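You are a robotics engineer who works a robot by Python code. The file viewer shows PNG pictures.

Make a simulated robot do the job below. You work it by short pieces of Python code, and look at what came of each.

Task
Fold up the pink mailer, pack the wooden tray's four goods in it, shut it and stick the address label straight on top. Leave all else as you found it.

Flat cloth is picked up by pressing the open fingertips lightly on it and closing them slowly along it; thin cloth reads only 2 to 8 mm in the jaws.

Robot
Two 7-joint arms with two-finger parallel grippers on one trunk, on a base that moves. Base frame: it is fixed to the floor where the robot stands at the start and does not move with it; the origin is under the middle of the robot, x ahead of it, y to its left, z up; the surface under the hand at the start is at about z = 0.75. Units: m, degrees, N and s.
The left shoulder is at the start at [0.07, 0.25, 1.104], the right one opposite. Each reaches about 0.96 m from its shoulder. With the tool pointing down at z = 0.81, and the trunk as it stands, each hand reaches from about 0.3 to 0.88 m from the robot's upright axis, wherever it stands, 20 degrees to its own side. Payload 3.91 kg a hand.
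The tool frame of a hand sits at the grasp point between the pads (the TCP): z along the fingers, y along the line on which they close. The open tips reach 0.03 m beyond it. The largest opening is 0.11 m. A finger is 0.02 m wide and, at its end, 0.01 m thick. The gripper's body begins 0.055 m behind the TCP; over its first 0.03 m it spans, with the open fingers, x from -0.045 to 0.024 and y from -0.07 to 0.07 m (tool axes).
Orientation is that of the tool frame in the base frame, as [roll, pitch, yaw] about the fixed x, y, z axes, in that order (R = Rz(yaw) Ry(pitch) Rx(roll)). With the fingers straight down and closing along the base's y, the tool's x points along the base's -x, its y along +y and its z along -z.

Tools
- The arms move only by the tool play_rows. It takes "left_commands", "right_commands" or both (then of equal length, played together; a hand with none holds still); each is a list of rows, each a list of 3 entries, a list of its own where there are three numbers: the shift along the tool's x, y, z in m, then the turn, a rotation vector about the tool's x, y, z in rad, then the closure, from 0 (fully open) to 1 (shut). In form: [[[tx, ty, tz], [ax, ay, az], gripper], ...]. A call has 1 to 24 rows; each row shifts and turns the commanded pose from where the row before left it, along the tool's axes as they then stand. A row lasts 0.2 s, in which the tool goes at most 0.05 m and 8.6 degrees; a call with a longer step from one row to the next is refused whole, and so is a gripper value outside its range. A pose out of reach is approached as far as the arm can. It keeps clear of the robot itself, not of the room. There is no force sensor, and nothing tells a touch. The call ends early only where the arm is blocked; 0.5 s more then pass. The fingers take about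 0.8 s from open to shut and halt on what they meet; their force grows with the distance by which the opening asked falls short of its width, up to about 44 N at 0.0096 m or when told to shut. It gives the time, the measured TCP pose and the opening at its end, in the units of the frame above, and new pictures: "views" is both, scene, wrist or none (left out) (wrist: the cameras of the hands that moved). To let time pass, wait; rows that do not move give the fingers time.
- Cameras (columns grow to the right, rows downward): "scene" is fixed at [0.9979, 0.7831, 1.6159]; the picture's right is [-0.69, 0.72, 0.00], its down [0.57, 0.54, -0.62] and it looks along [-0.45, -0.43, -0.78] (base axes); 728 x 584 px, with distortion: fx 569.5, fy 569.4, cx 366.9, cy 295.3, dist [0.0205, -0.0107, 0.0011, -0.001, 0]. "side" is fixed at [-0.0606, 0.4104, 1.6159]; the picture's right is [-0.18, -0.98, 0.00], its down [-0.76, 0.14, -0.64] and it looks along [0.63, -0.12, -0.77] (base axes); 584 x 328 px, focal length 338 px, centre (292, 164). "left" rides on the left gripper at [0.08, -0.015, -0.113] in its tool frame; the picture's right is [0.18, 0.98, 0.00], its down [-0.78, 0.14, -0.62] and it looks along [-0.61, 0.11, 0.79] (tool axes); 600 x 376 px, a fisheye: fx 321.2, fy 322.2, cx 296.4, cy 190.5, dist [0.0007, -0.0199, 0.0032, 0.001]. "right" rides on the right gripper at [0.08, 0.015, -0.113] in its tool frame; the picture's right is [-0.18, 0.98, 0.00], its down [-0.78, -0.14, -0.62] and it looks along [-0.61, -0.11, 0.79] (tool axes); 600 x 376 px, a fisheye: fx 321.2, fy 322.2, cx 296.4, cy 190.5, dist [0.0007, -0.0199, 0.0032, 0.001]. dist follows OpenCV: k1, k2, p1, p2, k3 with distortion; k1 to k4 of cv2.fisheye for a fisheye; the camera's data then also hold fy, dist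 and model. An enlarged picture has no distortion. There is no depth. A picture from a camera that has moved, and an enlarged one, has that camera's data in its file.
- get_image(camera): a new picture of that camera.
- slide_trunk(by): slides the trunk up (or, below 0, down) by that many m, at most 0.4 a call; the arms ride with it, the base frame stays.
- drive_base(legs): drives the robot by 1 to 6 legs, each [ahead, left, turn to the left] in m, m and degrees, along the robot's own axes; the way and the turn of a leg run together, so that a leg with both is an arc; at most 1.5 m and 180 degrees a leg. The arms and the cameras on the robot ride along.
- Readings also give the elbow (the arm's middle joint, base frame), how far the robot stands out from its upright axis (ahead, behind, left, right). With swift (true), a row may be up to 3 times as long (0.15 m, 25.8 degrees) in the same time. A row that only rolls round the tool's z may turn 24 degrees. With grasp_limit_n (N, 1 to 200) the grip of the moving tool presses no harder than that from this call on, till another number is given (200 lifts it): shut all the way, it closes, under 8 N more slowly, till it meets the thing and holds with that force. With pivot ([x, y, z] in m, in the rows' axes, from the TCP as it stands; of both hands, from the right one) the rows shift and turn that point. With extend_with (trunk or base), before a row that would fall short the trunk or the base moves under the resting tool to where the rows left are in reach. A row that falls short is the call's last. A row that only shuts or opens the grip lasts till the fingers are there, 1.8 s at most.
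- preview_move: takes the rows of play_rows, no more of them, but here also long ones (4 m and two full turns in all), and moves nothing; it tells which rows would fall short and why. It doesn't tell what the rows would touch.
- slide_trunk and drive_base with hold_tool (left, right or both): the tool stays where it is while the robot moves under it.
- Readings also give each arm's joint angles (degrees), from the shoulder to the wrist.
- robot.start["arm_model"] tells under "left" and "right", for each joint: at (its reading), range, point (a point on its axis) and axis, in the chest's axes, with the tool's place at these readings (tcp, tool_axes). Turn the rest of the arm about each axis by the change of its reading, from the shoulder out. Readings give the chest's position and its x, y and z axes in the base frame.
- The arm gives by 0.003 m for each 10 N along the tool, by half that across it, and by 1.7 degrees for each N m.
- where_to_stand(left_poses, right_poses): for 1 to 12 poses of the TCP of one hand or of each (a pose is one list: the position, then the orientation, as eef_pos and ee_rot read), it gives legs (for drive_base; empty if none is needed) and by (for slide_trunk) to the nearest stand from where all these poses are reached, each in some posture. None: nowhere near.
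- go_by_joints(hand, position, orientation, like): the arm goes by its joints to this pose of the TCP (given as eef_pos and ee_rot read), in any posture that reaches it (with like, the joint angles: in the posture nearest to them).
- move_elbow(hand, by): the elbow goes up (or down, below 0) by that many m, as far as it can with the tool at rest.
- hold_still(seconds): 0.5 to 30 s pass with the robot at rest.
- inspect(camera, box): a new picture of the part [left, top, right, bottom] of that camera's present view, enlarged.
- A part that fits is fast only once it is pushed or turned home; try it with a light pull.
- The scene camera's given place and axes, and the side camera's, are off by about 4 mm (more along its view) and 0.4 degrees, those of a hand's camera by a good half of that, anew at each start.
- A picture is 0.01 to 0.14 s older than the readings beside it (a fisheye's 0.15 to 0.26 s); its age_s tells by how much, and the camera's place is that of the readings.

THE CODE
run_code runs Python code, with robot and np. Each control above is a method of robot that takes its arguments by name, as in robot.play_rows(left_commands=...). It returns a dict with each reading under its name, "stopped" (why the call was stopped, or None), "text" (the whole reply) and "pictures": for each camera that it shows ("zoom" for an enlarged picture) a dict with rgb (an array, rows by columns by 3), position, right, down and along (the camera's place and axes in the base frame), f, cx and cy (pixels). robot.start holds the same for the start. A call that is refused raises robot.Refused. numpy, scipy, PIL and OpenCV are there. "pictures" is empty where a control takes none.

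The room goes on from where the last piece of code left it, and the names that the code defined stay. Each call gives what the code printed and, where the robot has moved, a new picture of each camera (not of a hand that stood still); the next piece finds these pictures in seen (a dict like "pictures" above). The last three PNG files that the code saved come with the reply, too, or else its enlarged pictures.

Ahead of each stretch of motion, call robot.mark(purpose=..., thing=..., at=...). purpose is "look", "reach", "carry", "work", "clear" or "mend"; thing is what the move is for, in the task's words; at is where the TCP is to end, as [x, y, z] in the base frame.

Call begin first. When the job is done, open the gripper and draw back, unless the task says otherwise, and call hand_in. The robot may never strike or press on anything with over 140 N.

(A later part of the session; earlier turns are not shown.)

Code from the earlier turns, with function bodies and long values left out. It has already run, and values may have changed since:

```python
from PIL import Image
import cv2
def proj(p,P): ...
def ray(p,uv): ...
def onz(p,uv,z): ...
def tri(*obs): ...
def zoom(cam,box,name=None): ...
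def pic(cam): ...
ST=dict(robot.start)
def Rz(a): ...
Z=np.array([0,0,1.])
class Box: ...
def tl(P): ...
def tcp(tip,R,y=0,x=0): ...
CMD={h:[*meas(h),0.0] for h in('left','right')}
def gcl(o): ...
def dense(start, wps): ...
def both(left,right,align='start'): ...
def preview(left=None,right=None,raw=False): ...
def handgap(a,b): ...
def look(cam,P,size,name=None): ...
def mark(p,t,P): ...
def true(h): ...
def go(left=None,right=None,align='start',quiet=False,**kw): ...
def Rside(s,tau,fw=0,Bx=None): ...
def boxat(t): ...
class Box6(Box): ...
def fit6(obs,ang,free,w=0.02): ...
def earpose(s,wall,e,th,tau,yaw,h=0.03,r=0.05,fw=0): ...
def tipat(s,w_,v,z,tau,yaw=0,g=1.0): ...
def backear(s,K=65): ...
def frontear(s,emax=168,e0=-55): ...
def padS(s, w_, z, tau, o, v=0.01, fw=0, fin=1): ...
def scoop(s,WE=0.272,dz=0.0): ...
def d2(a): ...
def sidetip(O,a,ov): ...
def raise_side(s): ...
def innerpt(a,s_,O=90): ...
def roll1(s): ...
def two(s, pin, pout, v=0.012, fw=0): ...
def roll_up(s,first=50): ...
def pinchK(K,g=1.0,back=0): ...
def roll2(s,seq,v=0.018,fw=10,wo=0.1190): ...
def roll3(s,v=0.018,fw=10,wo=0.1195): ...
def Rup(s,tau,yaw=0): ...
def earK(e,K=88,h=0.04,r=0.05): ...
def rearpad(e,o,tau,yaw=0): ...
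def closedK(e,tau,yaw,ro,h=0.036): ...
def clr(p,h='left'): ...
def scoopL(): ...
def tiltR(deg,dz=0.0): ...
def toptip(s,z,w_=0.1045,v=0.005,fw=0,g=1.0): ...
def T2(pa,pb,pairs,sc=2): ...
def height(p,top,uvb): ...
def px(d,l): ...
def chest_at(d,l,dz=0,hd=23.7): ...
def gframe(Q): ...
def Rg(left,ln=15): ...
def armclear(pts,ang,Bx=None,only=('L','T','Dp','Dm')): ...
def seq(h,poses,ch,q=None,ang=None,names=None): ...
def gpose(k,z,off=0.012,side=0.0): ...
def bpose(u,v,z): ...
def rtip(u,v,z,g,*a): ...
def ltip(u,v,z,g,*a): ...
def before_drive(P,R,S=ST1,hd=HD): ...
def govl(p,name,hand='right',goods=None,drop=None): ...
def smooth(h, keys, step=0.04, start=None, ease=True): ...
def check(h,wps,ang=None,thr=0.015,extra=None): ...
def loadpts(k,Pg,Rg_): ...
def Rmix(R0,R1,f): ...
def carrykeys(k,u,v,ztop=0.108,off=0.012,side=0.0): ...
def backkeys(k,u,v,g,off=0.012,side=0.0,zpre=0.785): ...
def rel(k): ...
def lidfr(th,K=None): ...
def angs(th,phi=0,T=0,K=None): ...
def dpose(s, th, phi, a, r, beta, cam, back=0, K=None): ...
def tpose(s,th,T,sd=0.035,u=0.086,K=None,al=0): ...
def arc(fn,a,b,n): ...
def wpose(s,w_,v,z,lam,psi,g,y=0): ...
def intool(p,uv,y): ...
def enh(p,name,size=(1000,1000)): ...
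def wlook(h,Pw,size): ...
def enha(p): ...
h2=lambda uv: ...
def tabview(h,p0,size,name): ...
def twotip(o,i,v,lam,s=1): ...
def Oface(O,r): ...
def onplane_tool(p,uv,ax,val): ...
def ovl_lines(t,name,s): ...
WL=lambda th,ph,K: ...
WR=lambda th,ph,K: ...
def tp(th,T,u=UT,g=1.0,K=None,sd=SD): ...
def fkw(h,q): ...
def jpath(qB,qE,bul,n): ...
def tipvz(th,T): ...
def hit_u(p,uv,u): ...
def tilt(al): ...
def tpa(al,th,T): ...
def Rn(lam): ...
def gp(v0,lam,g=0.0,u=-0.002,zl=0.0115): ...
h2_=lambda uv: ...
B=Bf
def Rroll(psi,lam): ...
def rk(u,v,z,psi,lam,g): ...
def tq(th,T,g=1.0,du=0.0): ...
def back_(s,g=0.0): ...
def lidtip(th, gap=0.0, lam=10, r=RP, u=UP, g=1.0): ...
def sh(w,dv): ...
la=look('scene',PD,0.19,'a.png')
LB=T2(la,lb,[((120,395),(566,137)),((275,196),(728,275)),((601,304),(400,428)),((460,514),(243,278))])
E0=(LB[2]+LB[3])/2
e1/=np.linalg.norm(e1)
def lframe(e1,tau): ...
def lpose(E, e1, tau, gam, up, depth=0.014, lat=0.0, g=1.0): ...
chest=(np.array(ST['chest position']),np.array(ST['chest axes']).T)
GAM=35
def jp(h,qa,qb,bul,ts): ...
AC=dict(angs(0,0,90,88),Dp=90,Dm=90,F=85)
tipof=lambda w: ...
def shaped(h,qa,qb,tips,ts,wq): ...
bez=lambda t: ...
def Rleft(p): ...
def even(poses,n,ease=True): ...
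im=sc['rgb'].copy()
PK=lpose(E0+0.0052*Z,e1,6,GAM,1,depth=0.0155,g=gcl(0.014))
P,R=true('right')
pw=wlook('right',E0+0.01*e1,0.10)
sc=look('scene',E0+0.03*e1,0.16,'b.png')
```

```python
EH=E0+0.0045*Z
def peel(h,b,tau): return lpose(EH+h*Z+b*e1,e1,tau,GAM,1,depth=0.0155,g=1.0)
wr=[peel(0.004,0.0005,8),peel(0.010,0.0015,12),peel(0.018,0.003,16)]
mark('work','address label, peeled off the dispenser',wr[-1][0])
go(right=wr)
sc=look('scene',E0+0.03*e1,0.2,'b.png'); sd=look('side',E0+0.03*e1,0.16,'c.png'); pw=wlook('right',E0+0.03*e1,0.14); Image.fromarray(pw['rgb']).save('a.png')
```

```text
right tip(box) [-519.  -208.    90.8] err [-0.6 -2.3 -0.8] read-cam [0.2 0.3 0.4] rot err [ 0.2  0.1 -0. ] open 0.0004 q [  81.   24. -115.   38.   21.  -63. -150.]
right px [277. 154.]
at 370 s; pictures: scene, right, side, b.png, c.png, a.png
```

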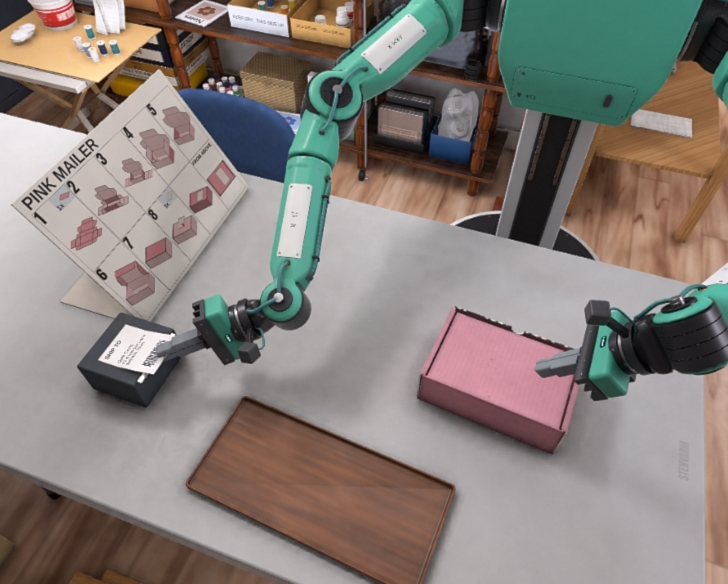

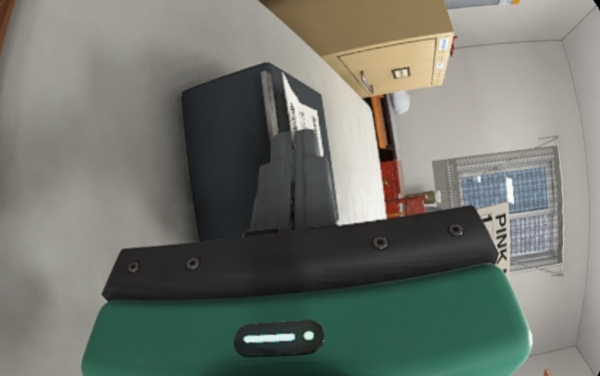

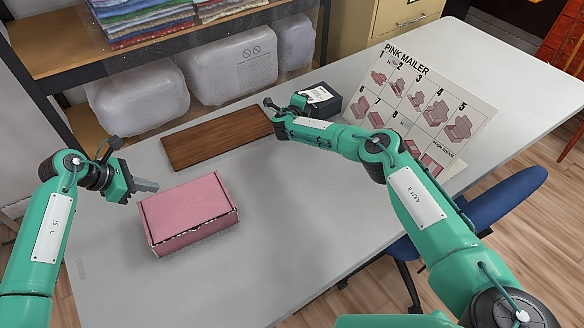

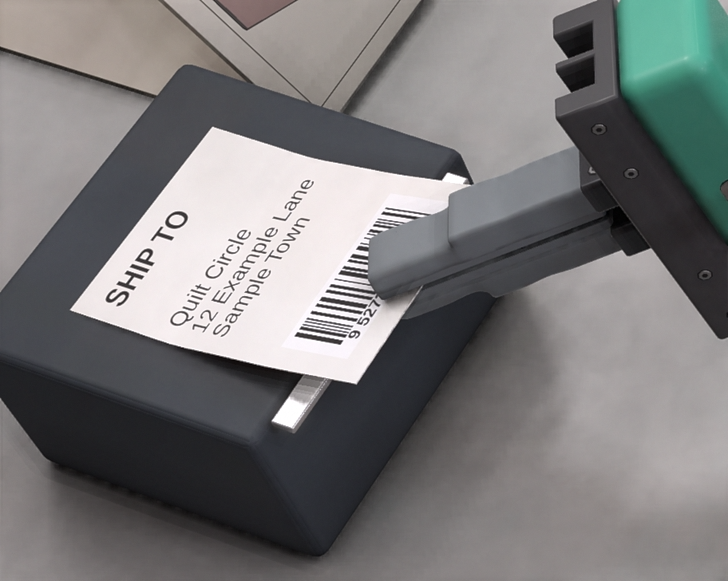

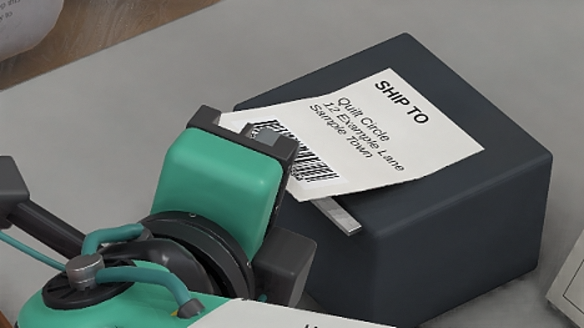

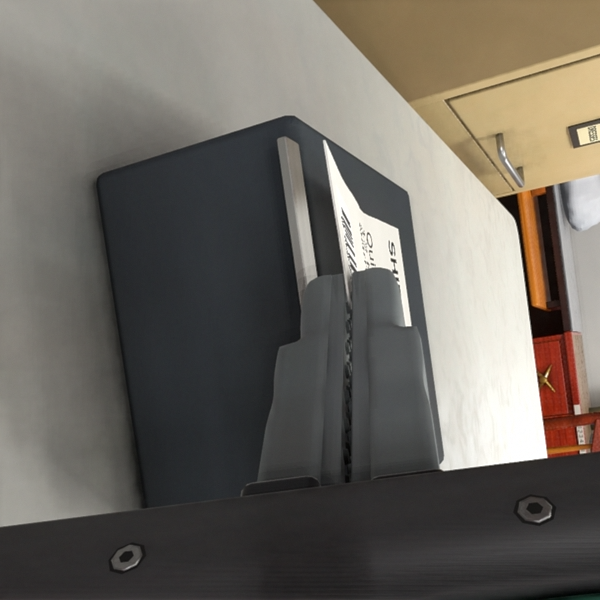

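```python
wr=[peel(0.027,0.0055,19),peel(0.038,0.009,21),peel(0.050,0.013,21),peel(0.062,0.015,19),peel(0.07,0.013,16)]
mark('work','address label, peeled off the dispenser',wr[-1][0])
go(right=wr)
C_=E0+0.05*e1+0.05*Z
sc=look('scene',C_,0.2,'b.png'); sd=look('side',C_,0.16,'c.png'); pw=wlook('right',C_,0.14); Image.fromarray(pw['rgb']).save('a.png')
```

```text
right tip(box) [-527.4 -207.   143.6] err [ 1.  -0.8 -0. ] read-cam [0.4 0.5 0.7] rot err [0.2 0.1 0.2] open 0.0004 q [  87.   28. -116.   45.   23.  -65. -153.]
right px [281. 153.]
at 372 s; pictures: scene, right, side, b.png, c.png, a.png
```

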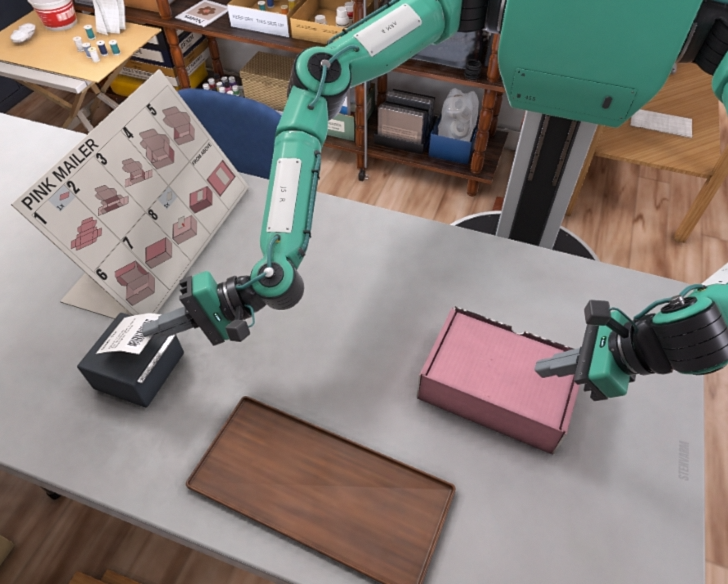

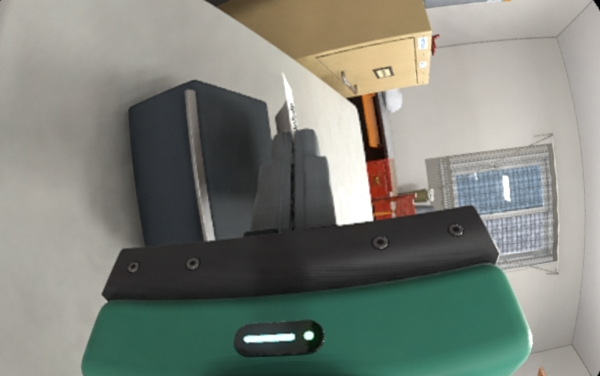

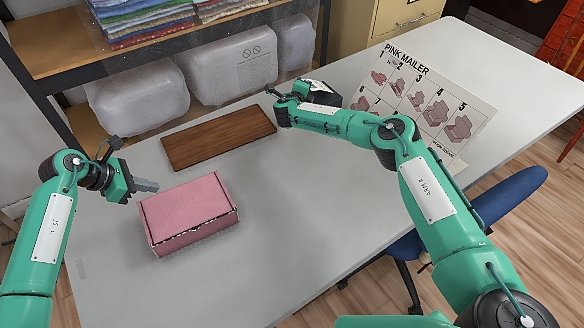

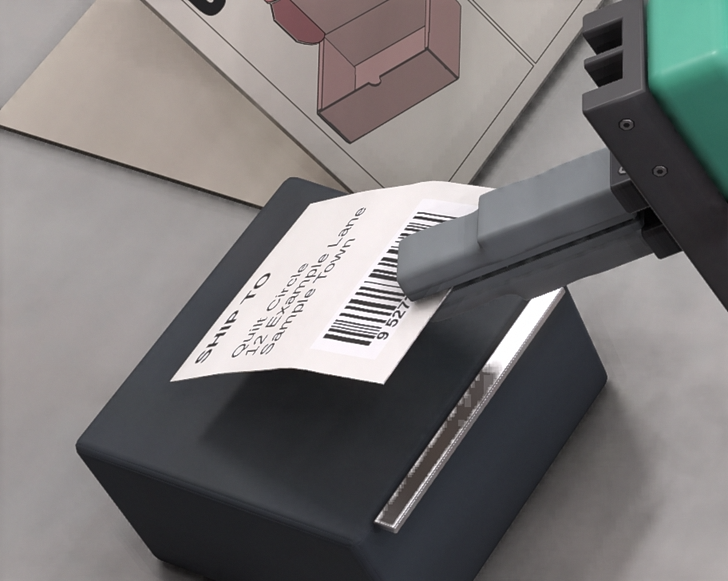

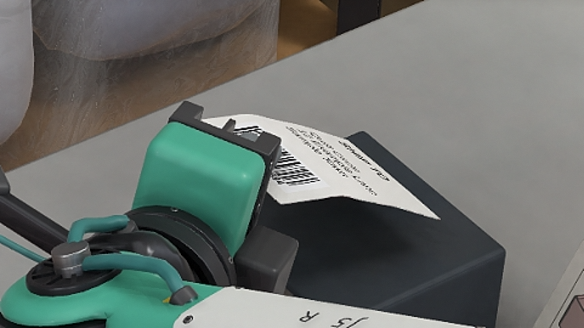

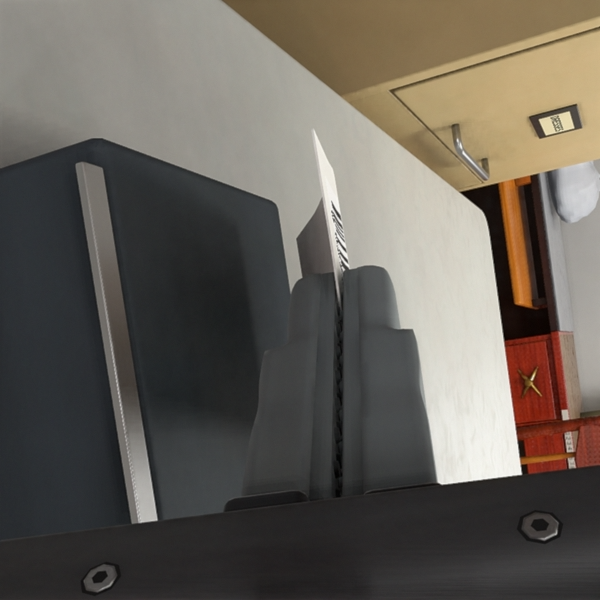

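```python
P,R=true('right')
pairs={'far-near corner':((310,204),(441,219)),'kink1 near':((428,181),(339,196)),'kink2 near':((366,189),(395,200))}
for k,(a,b) in pairs.items():
    X,e=tri((sc,a),(sd,b)); print(k,tl(X).round(4),np.round(e,4))
for k,(a,b) in {'held far corner':((384,384),(312,129)),'kink1 far':((301,369),(323,198)),'kink2 far':((234,375),(309,221)),'end far':((170,381),(297,238))}.items():
    X,e=tri((sc,a),(pw,b)); print(k,tl(X).round(4),np.round(e,4))
print(tl(P+0.03*R[:,2]).round(4))
pb=look('side',B.w(0,0.0,0.07),0.24); Image.fromarray(cv2.resize(pb['rgb'],None,fx=2,fy=2,interpolation=cv2.INTER_CUBIC)).save('b.png'); pa=look('scene',B.w(0,0.0,0.06),0.26,'a.png'); pl=pic('left'); Image.fromarray(cv2.resize(pl['rgb'],None,fx=2,fy=2,interpolation=cv2.INTER_CUBIC)).save('c.png')
```

```text
far-near corner [ 0.4926 -0.2749  0.8407] [0. 0.]
kink1 near [ 0.495  -0.2112  0.8828] [0.0013 0.0013]
kink2 near [ 0.4937 -0.2438  0.8648] [0.0007 0.0007]
held far corner [ 0.5702 -0.1754  0.8953] [0.0016 0.0016]
kink1 far [ 0.5662 -0.2134  0.8797] [0.0021 0.0021]
kink2 far [ 0.5676 -0.2439  0.8622] [0.0016 0.0016]
end far [ 0.569  -0.2746  0.8439] [0.0009 0.0009]
[ 0.5352 -0.1908  0.8926]
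at 372 s; pictures: b.png, a.png, c.png
```

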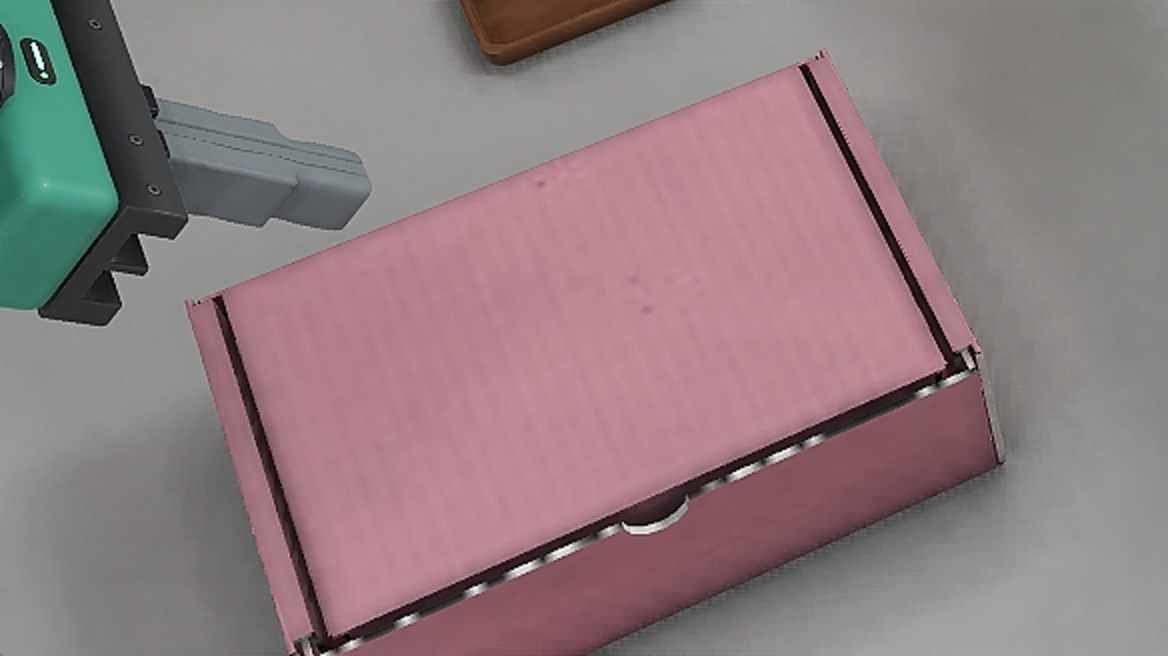

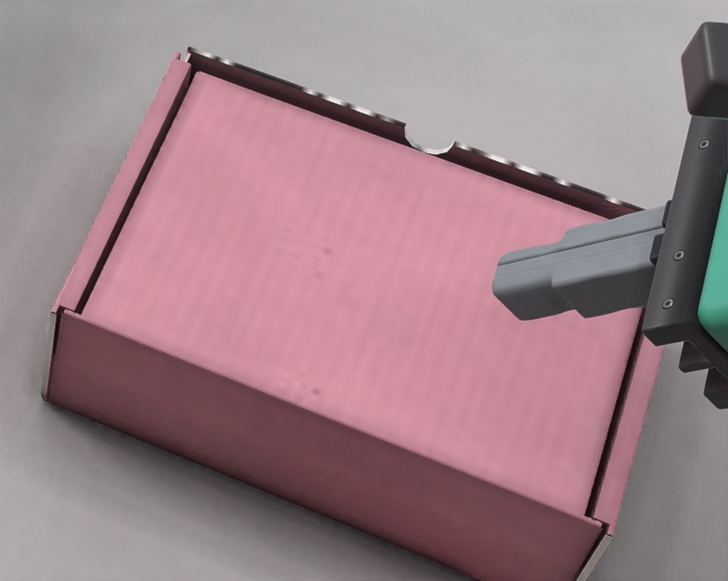

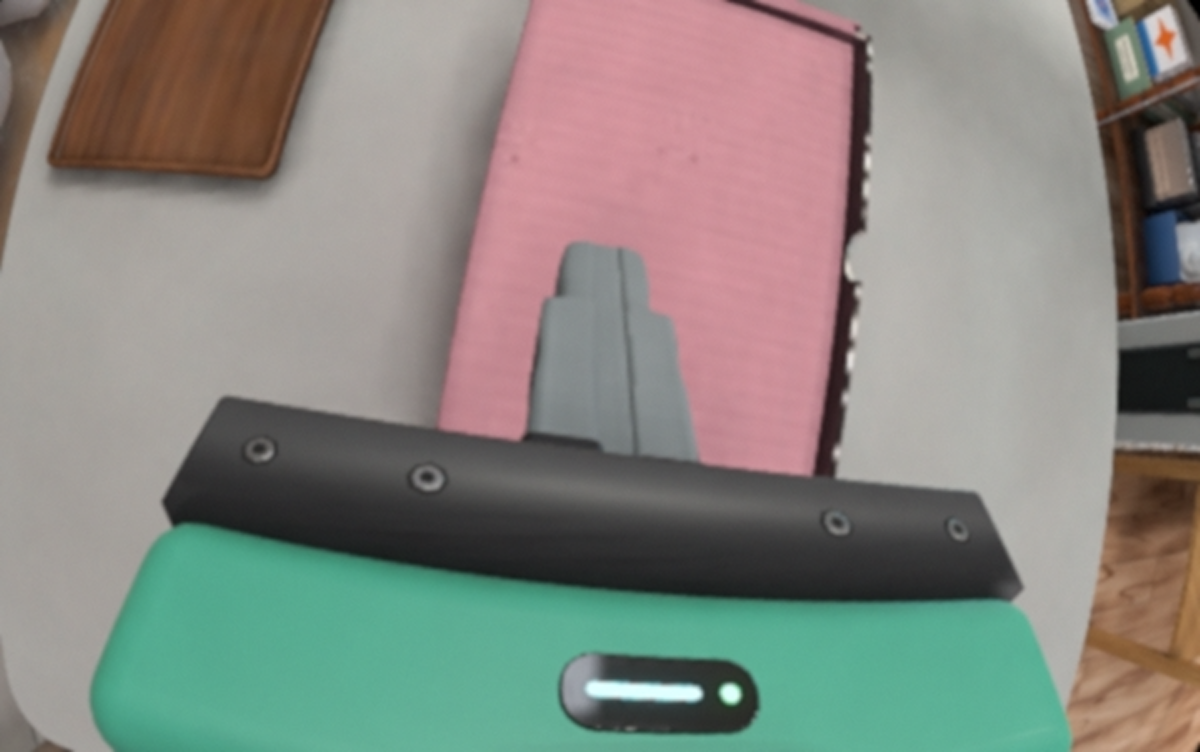

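```python
LC=[]
for k,a,b in (('hinge L',(586,516),(224,296)),('hinge R',(85,313),(800,66)),('front R',(196,72),(945,368))):
    X,e=tri((pa,a),(pb,h2_(b))); LC.append(X); print(k,(B.l(X)*1000).round(1),np.round(e,4))
X=onz(pb,h2_((328,638)),LC[2][2]+0.001); LC.append(X); print('front L',(B.l(X)*1000).round(1))
LC=np.array(LC); Uv=LC[0]-LC[1]+LC[3]-LC[2]; angL=np.degrees(np.arctan2(Uv[1],Uv[0])); print(angL,B.ang)
print('left cam',[(B.l(onz(pl,h2_(uv),0.749+0.078))*1000).round(1) for uv in ((530,5),(445,420),(853,42),(813,470))])
BL=Box(LC.mean(0),angL,0.749); print((B.l(BL.c)*1000).round(1))
TAU=16
def hold(v,z,tau=TAU,u=-0.02,yaw=0.0,g=1.0): return lpose(BL.w(u,v,z),Rz(yaw)@(-BL.V),tau,GAM,1,depth=0.016,lat=0.0035,g=g)
HV=hold(0.046,0.079+0.053+0.016)
def mid(t):
    E=(1-t)*(EH+0.07*Z+0.013*e1)+t*BL.w(-0.02,0.046,0.148)+np.sin(np.pi*t)*(0.022*Z+0.02*BL.V)
    a0=np.degrees(np.arctan2(e1[1],e1[0])); a1=np.degrees(np.arctan2(-BL.V[1],-BL.V[0])); a=np.radians(a0+(a1-a0)*t)
    return lpose(E,np.array([np.cos(a),np.sin(a),0]),TAU,GAM,1,depth=0.016,lat=0.0035*t)
ww=np.r_[0.25,0.6,np.ones(13),0.7,0.4,0.15]; wr=[mid(t)+(0.049,8.55) for t in np.cumsum(ww)/ww.sum()]
print(len(dense(CMD['right'],wr)))
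seq('right',wr[2::3]+[hold(0.055,0.098)],chest,ang=AC)
print(min(handgap(CMD['left'],w) for w in wr)); check('right',wr+[hold(0.055,0.098)],ang=AC,thr=0.03)
preview(right=wr+[hold(0.055,0.098)])
```

```text
hinge L [105.3 -76.1  75. ] [0.0007 0.0007]
hinge R [-106.4  -67.1   76.5] [0.0011 0.0011]
front R [-101.    76.9   70.1] [0.0006 0.0006]
front L [111.3  68.8  71.1]
107.95451833679216 110.24606627094107
left cam [array([-83.4, -71.4,  78. ]), array([ 89.8, -74.9,  78. ]), array([-105.2,   75.7,   78. ]), array([90.8, 68.1, 78. ])]
[2.3 0.6 0. ]
18
  0 right [  90.   35. -117.   66.   17.  -69. -150.] err 0.000 0.0 elbow [ 0.04 -0.12  1.1 ] clear 201
  1 right [  94.   40. -118.   89.    9.  -70. -148.] err 0.000 0.0 elbow [ 0.02 -0.15  1.12] clear 166
  2 right [  96.   41. -119.  102.    3.  -67. -148.] err 0.000 0.0 elbow [ 0.02 -0.15  1.13] clear 152
  3 right [  96.   37. -120.  108.   -4.  -61. -147.] err 0.000 0.0 elbow [ 0.03 -0.14  1.13] clear 146
  4 right [  95.   31. -121.  109.  -11.  -52. -145.] err 0.000 0.0 elbow [ 0.05 -0.1   1.12] clear 136
  5 right [  95.   28. -121.  108.  -14.  -48. -143.] err 0.000 0.0 elbow [ 0.06 -0.08  1.12] clear 130
  6 right [  88.   28. -121.  105.  -20.  -50. -142.] err 0.000 0.0 elbow [ 0.07 -0.08  1.08] clear 111
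0.07571277364661567
right gaps {'F': 11, 'eFm': 22, 'L': 5, 'T': 7, 'Om': 26, 'Im': 26}
right 20 rows: every row is in reach
at 372 s; pictures: scene, side
```

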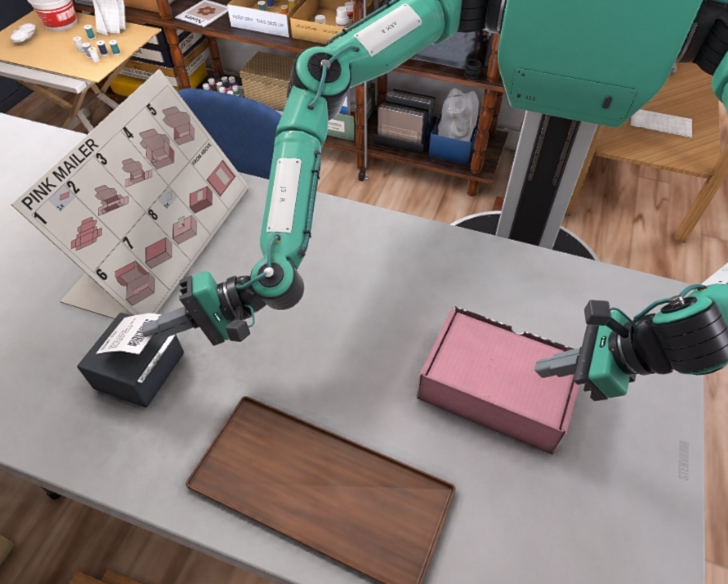

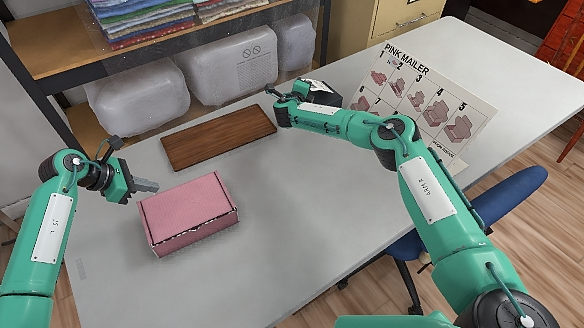

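```python
mark('carry','address label',wr[-1][0])
go(right=wr)
pb=look('side',B.w(0,0.0,0.09),0.24); Image.fromarray(cv2.resize(pb['rgb'],None,fx=2,fy=2,interpolation=cv2.INTER_CUBIC)).save('b.png'); pa=look('scene',B.w(0,0.0,0.08),0.24,'a.png'); pl=zoom('left',[200,0,460,200],'c.png')
```

```text
right tip(box) [-13.   32.3 143.9] err [-0.   0.4  0.4] read-cam [-0.9  1.1 -0.4] rot err [0.2 0.  0.1] open 0.0004 q [  94.   29. -119.  109.  -13.  -48. -146.]
at 377 s; pictures: scene, right, side, b.png, a.png, c.png
```

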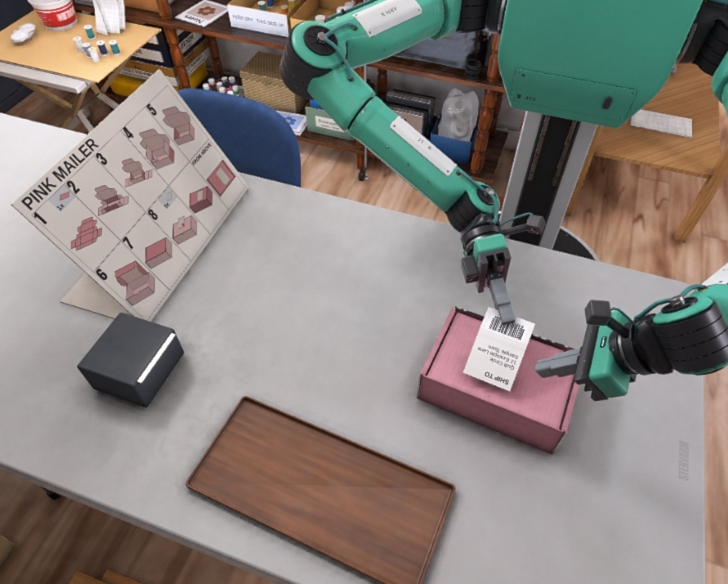

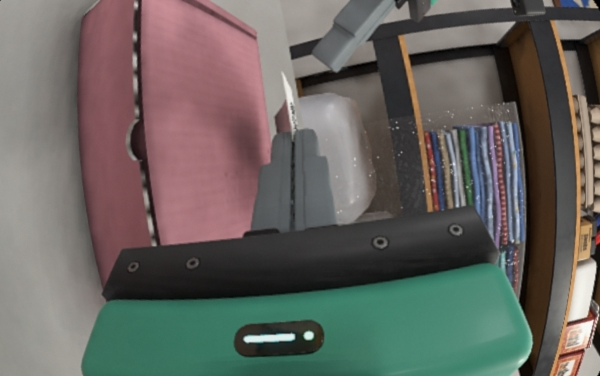

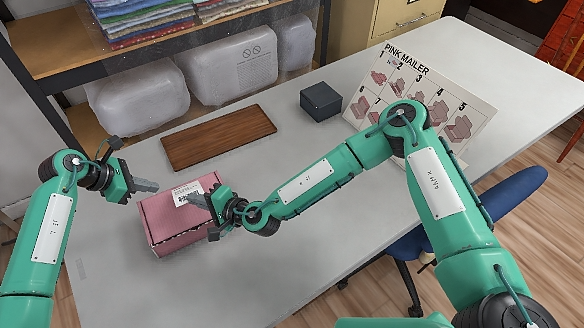

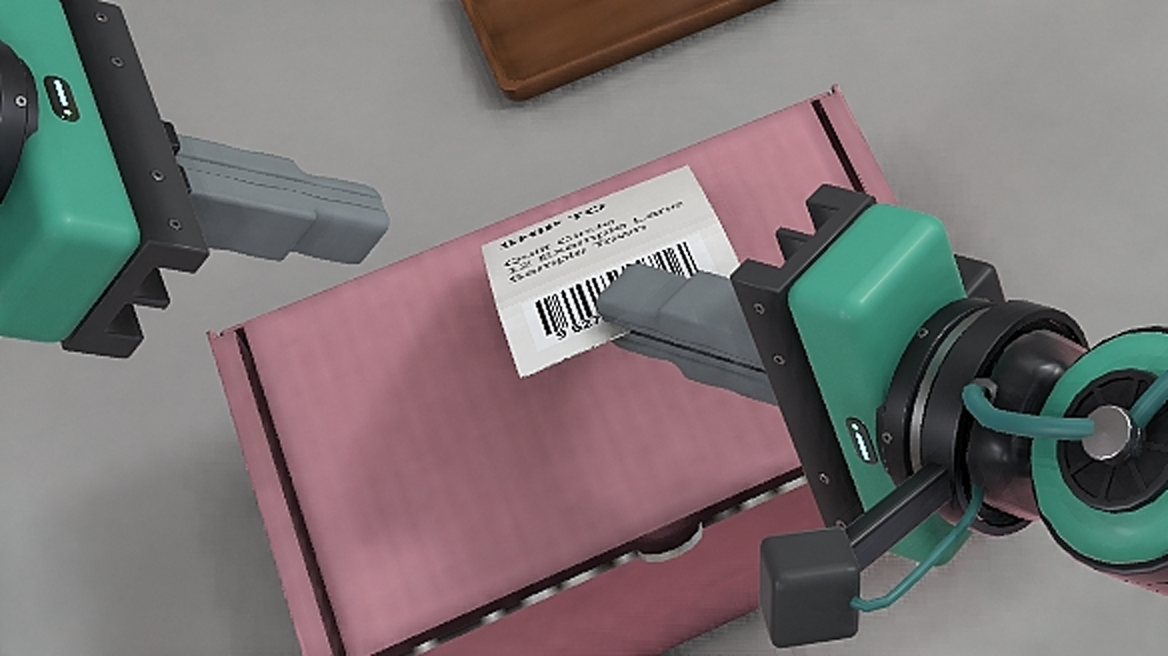

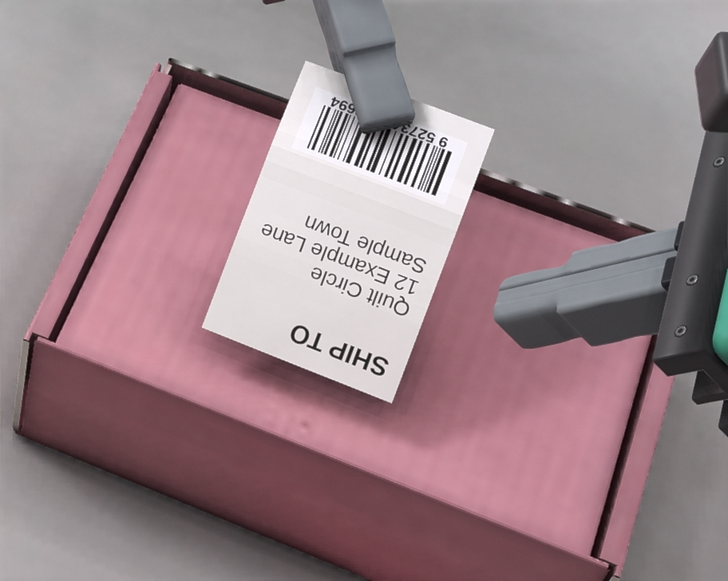

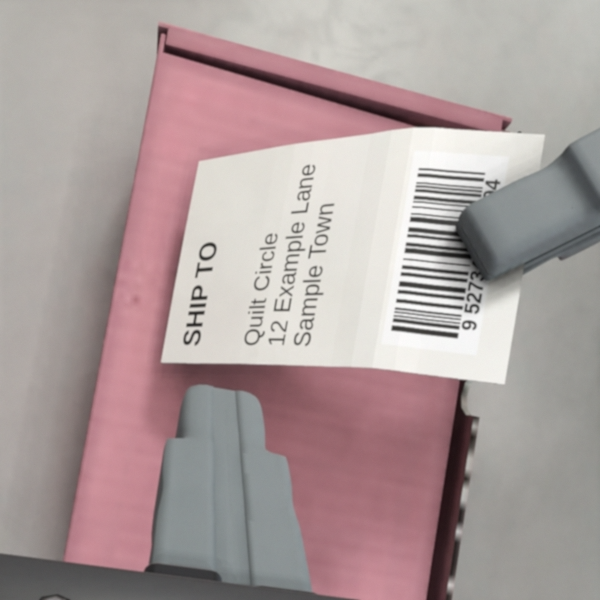

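```python
for k,a,b,c in (('far L',(392,403),(482,245),(162,362)),('far R',(202,327),(689,165),(199,160)),('held L',(494,129),(521,378),(505,384))):
    X,e=tri((pa,a),(pb,h2_(b))); X2,e2=tri((pa,a),(pl,c)); print(k,(BL.l(X)*1000).round(1),np.round(e,4),(BL.l(X2)*1000).round(1),np.round(e2,4))
X2,e2=tri((pa,(305,61)),(pl,(545,134))); print('held R',(BL.l(X2)*1000).round(1),np.round(e2,4))
def edge(p,uvs,z):
    Q=np.array([BL.l(onz(p,uv,0.749+z)) for uv in uvs]); d=Q[1]-Q[0]; return (Q*1000).round(1).tolist(),round(float(np.degrees(np.arctan(d[1]/d[0]))),2)
print('left cam hinge',edge(pl,((65,557),(157,50)),0.077),'label far',edge(pl,((162,362),(199,160)),0.093),'held',edge(pl,((505,384),(545,134)),0.147))
print('scene hinge',edge(pa,((592,557),(55,343)),0.077),'label far',edge(pa,((392,403),(202,327)),0.093),'held',edge(pa,((494,129),(305,61)),0.147))
print('side hinge',edge(pb,(h2_((245,326)),h2_((811,101))),0.077),'label far',edge(pb,(h2_((482,245)),h2_((689,165))),0.093))
```

```text
far L [ 21.  -53.   92.8] [0.0003 0.0003] [ 18.9 -52.   93.7] [0.0028 0.0028]
far R [-55.1 -52.2  92.7] [0.0003 0.0003] [-56.4 -52.6  97.1] [0.0028 0.0028]
held L [ 21.7  47.  144.8] [0. 0.] [ 20.6  44.5 151.7] [0.0026 0.0026]
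held R [-54.3  44.7 152.2] [0.0024 0.0024]
left cam hinge ([[93.2, -73.9, 77.0], [-112.3, -75.7, 77.0]], 0.5) label far ([[16.1, -50.9, 93.0], [-61.8, -51.0, 93.0]], 0.11) held ([[17.2, 50.0, 147.0], [-60.6, 50.6, 147.0]], -0.39)
scene hinge ([[106.6, -73.8, 77.0], [-106.0, -74.1, 77.0]], 0.07) label far ([[21.3, -53.1, 93.0], [-54.8, -52.4, 93.0]], -0.56) held ([[21.7, 45.3, 147.0], [-54.1, 45.9, 147.0]], -0.44)
side hinge ([[105.0, -71.7, 77.0], [-106.7, -72.3, 77.0]], 0.16) label far ([[20.7, -52.9, 93.0], [-55.5, -52.0, 93.0]], -0.7)
at 377 s; pictures: none, as the robot has not moved
```

```python
from scipy.optimize import minimize
Ls=0.038; kk=0.125
def shape(hE,tau=16,slope=-2):
    # angles of parts 2 and 3 below the level, for the held end hE above the far edge
    def en(x):
        a=np.radians([tau,x[0],x[1]]); zs=-np.cumsum(np.sin(a)); return (zs[0]+zs[1])/2+(zs[1]+zs[2])/2+0.5*kk*np.degrees(1)*((a[1]-a[0])**2+(a[2]-a[1])**2)
    s=minimize(en,[25,20],constraints=[{'type':'eq','fun':lambda x:(Ls*np.sin(np.radians([tau,x[0],x[1]])).sum()-hE)*100}],bounds=[(slope,80),(slope,80)],method='SLSQP')
    return s.x,Ls*np.cos(np.radians([tau,*s.x])).sum()
for h in (0.052,0.045,0.038,0.031,0.024,0.018): print(h,shape(h))
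ZF=0.079; VF=-0.057; dv0=0.0986-shape(0.052)[1]; print(dv0)
def lay(h,tau=16,g=1.0): return hold(VF+shape(min(h,0.052),tau)[1]+dv0*min(1,max(0,(h-0.018)/0.034)),ZF+h,tau=tau,u=-0.0225,yaw=0.7,g=g)
wr=[lay(0.064),lay(0.057),lay(0.052),lay(0.045),lay(0.038),lay(0.031),lay(0.0245),lay(0.020),lay(0.0185)]
def ltip_(u,v,z,p=55):
    R=Rleft(p); R=Rz(BL.ang-B.ang)@R; return (tcp(BL.w(u,v,z),R,x=-0.008),R,1.0)
wl=smooth('left',[ltip_(0.02,-0.038,0.13,52),ltip_(-0.018,-0.038,0.090)],step=0.02)
D,n=both(wl,wr,'end'); print(n,len(wl),min(handgap(a,b) for a,b in zip(D['left'],D['right'])))
for w in wr: print((BL.l(tipof(w))*1000).round(1),end=' ')
for w in wl: print((BL.l(tipof(w))*1000).round(1),end=' ')
preview(left=wl,right=wr)
```

```text
0.052 (array([31.1215, 35.1647]), np.float64(0.10012371354394885))
0.045 (array([26.2562, 27.7871]), np.float64(0.10422535774475362))
0.038 (array([21.6758, 20.7939]), np.float64(0.10736571210811686))
0.031 (array([17.2779, 14.0723]), np.float64(0.10967282582008553))
0.024 (array([12.9767,  7.5498]), np.float64(0.11122806779655836))
0.018 (array([9.3529, 2.0362]), np.float64(0.11199877736362934))
-0.0015237135439488542
9 6 0.059227206625982715
[-18.8  26.3 138.6] [-18.8  26.3 131.6] [-18.8  26.3 126.6] [-18.8  30.7 119.6] [-18.8  34.1 112.6] [-18.8  36.8 105.6] [-18.8  38.5  99.1] [-18.8  39.4  94.6] [-18.8  39.6  93.1] [ 39.8 -35.2 147.3] [ 22.5 -37.4 140. ] [  7.3 -38.3 130.6] [ -6.5 -38.8 118.2] [-19.  -38.6 103.1] [-24.6 -38.   94.6] left 6 rows: every row is in reach
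right 9 rows: every row is in reach
at 377 s; pictures: scene, side
```

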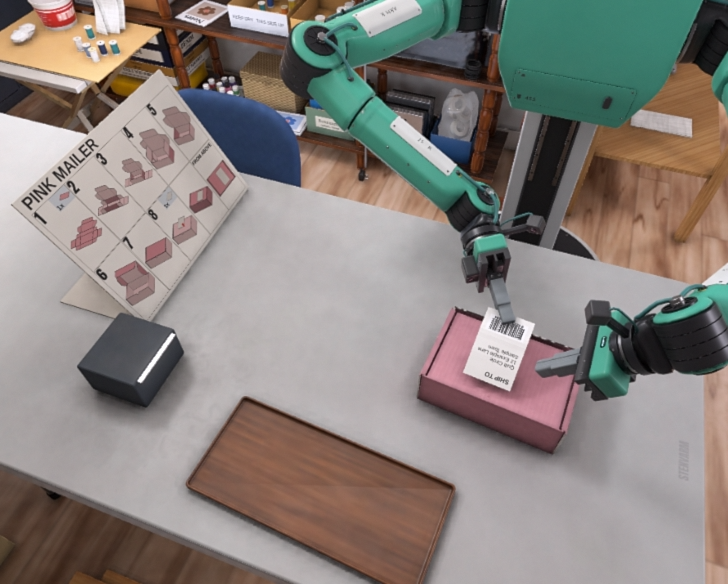

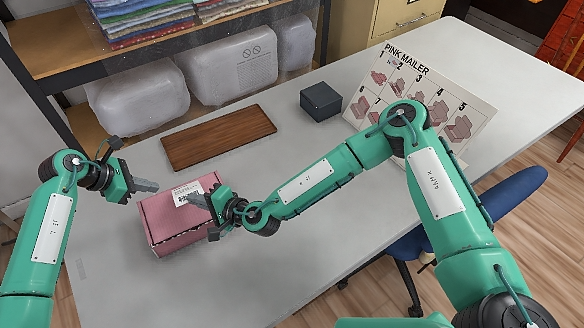

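```python
def lay(h,tau=16,g=1.0): return hold(VF+shape(min(h,0.052),tau)[1]+dv0*min(1,max(0,(h-0.018)/0.034)),ZF+h,tau=tau,u=-0.024,yaw=0.7,g=g)
wr=[lay(h) for h in (0.064,0.057,0.052,0.045,0.038,0.031,0.0245,0.020,0.0175)]
mark('carry','address label',wr[-1][0])
go(left=wl,right=wr,align='end')
pb=look('side',B.w(0,0.0,0.08),0.22); Image.fromarray(cv2.resize(pb['rgb'],None,fx=2,fy=2,interpolation=cv2.INTER_CUBIC)).save('b.png'); pa=look('scene',B.w(0,0.0,0.08),0.24,'a.png'); pw=wlook('right',BL.w(-0.02,0.0,0.085),0.13); Image.fromarray(pw['rgb']).save('c.png')
```

```text
left tip(box) [-23.9 -36.3  95.7] err [-0.   0.   1.1] read-cam [-0.2  0.  -0.4] rot err [0.  0.3 0.1] open 0.0 q [ 74.  11. -65.  50. -85.  78. -63.]
right tip(box) [-16.6  41.   91.3] err [-0.2 -0.2 -0.6] read-cam [-0.1  0.8 -0.3] rot err [0.3 0.1 0.3] open 0.0004 q [  87.   29. -120.  107.  -20.  -48. -144.]
right px [310. 148.]
at 379 s; pictures: scene, right, left, side, b.png, a.png, c.png
```

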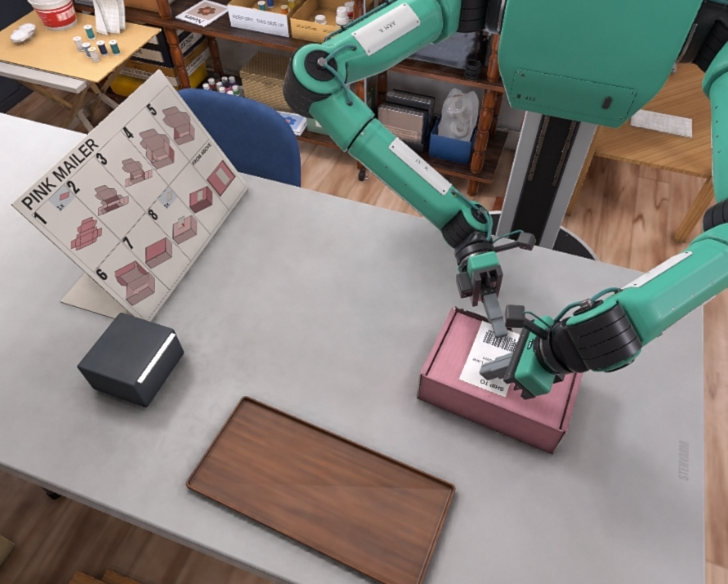

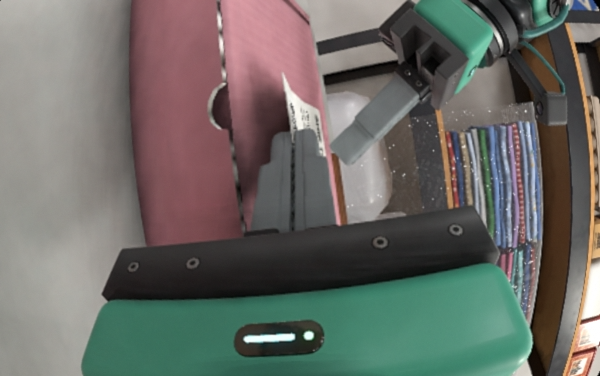

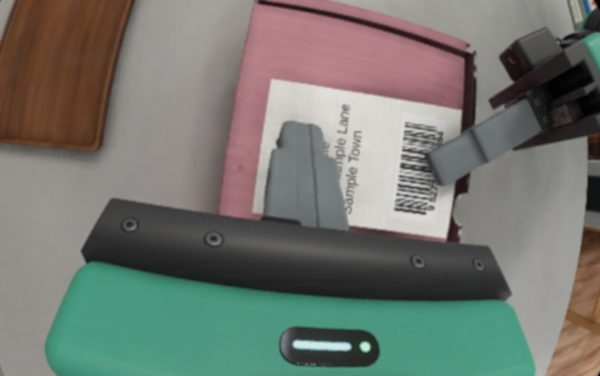

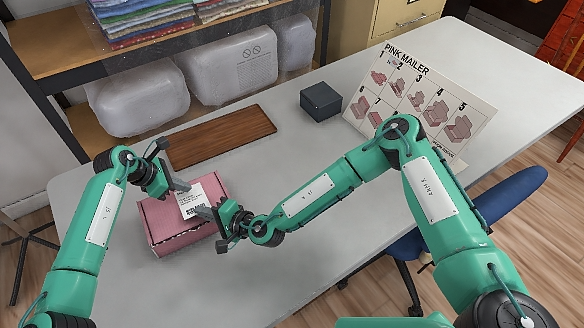

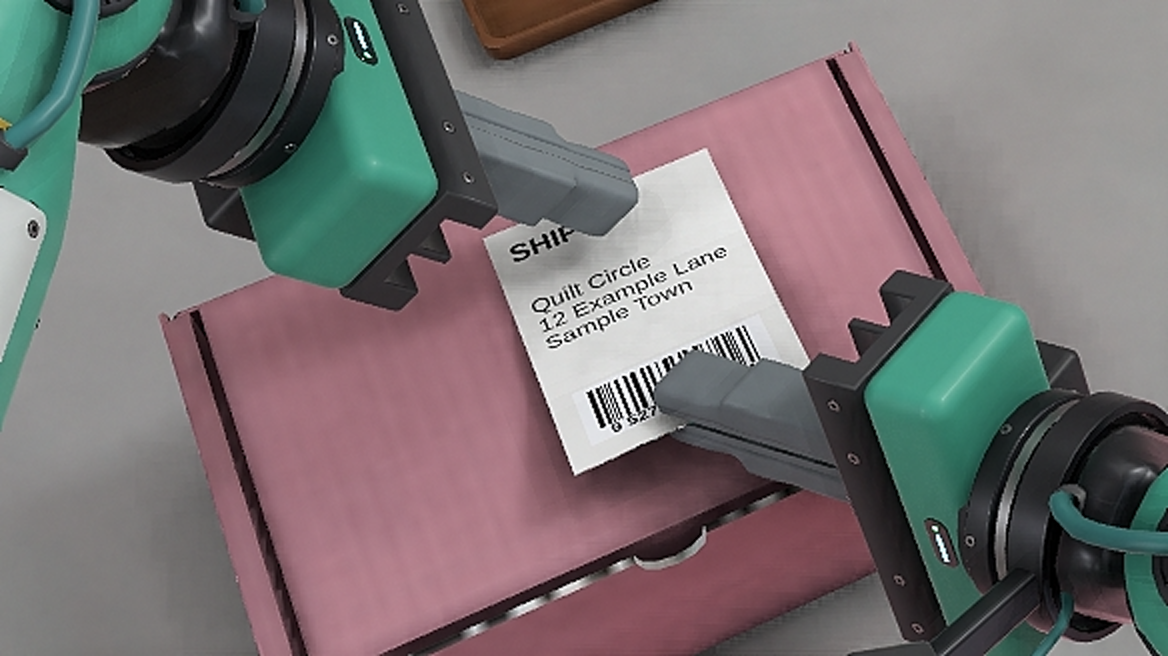

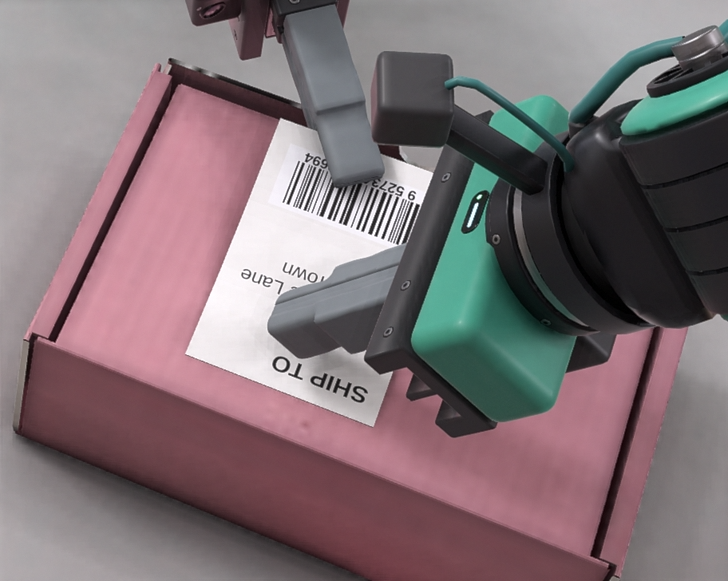

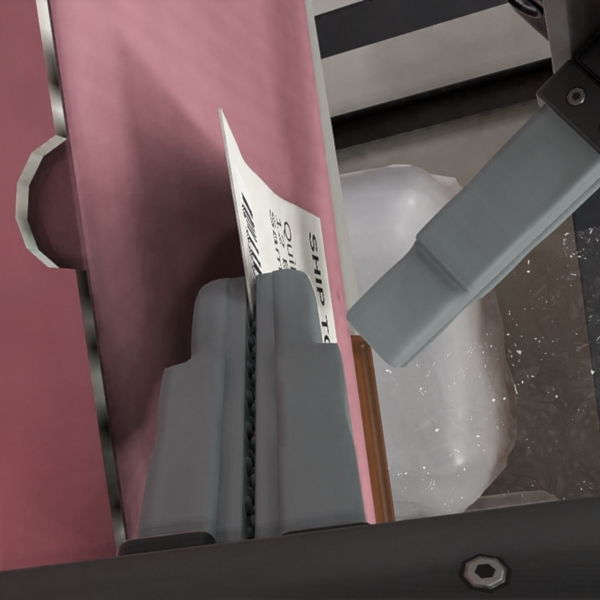

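```python
print('scene far',edge(pa,((374,426),(186,355)),0.076),'side far',edge(pb,(h2_((484,238)),h2_((707,148))),0.076))
for k,a,b in (('far L',(374,426),(484,238)),('far R',(186,355),(707,148))):
    X,e=tri((pa,a),(pb,h2_(b))); print(k,(BL.l(X)*1000).round(1))
wl=[ltip_(-0.018,-0.038,0.083)+(0.007,),ltip_(-0.018,-0.038,0.0745)+(0.003,)]
mark('work','address label, pressed on the lid',wl[-1][0])
go(left=wl)
pw=wlook('right',BL.w(-0.02,-0.02,0.085),0.11); Image.fromarray(pw['rgb']).save('c.png')
```

```text
scene far ([[18.1, -55.2, 76.0], [-57.7, -56.5, 76.0]], 1.02) side far ([[17.4, -56.1, 76.0], [-58.6, -56.5, 76.0]], 0.27)
far L [ 17.7 -55.6  76.7]
far R [-58.2 -56.5  76. ]
left tip(box) [-24.1 -37.   84. ] err [-0.2 -0.6  4.9] read-cam [-0.3  0.2  0.5] rot err [0.2 0.4 0.2] open 0.0 q [ 73.  11. -66.  50. -86.  77. -64.]
right px [319. 150.]
at 380 s; pictures: scene, left, side, c.png
```

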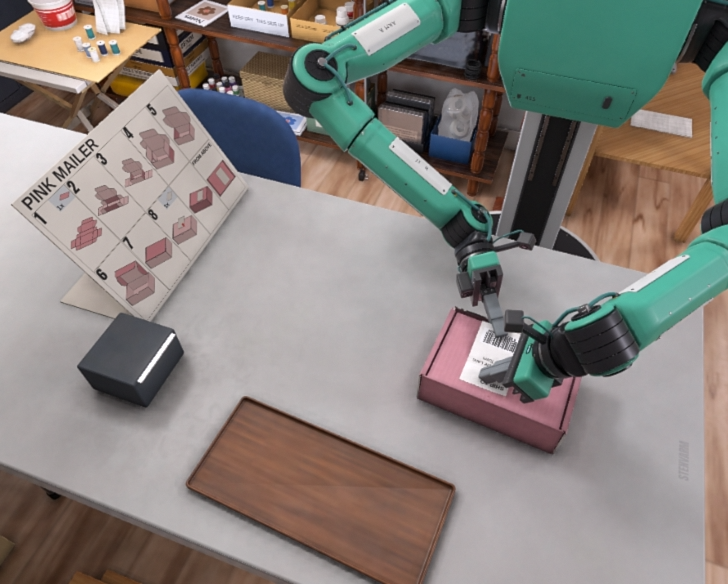

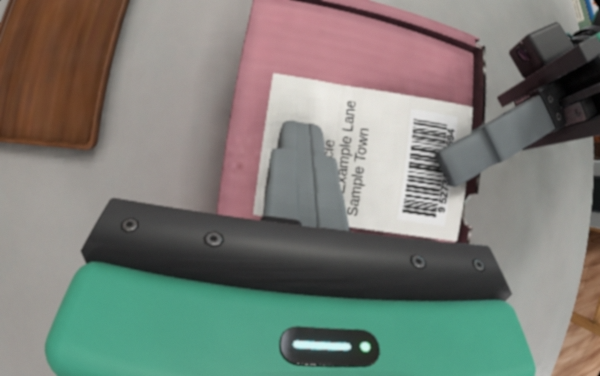

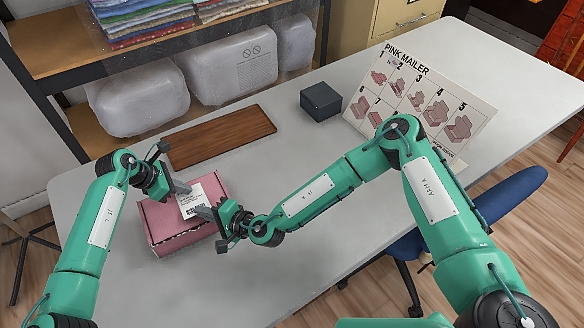

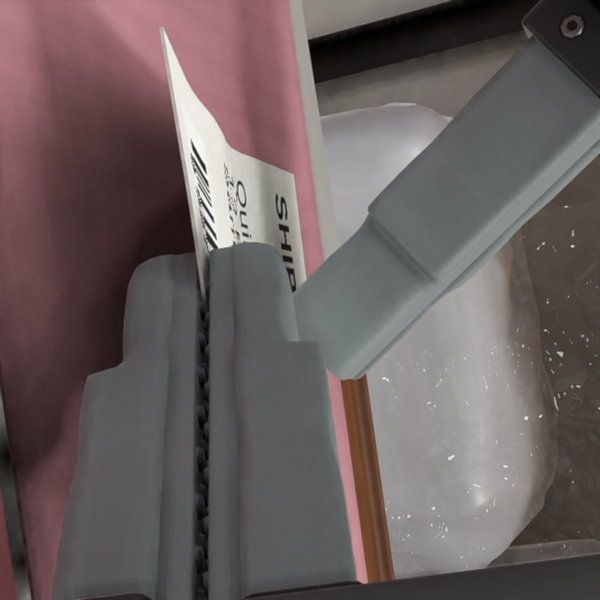

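```python
P,R,_=CMD['right']; g7=gcl(0.008)
wr=[(P+0.002*Z,R,g7),(P+0.004*Z,R,g7),(P+0.004*Z-0.012*R[:,2]+0.003*BL.V,R,g7),(P+0.004*Z-0.035*R[:,2]+0.005*BL.V,R,g7),(P+0.012*Z-0.07*R[:,2]+0.005*BL.V,R,gcl(0.02)),(P+0.025*Z-0.10*R[:,2]+0.005*BL.V,R,gcl(0.04))]
check('right',wr,ang=dict(AC,L=94),thr=0.01)
mark('clear','address label',wr[-1][0])
go(right=wr,grasp_limit_n=30)
pb=look('side',B.w(0,0.0,0.08),0.22); Image.fromarray(cv2.resize(pb['rgb'],None,fx=2,fy=2,interpolation=cv2.INTER_CUBIC)).save('b.png'); pw=wlook('right',BL.w(-0.02,0.0,0.08),0.14); Image.fromarray(pw['rgb']).save('c.png')
```

```text
right gaps {'F': 7, 'L': 6, 'T': 9}
right tip(box) [-72.2 127.  139.7] err [-0.8  0.5  0.1] read-cam [-0.2  0.4 -0.2] rot err [0.1 0.1 0.2] open 0.0402 q [  92.   40. -122.  126.  -20.  -56. -148.]
right px [278. 100.]
at 382 s; pictures: scene, right, side, b.png, c.png
```

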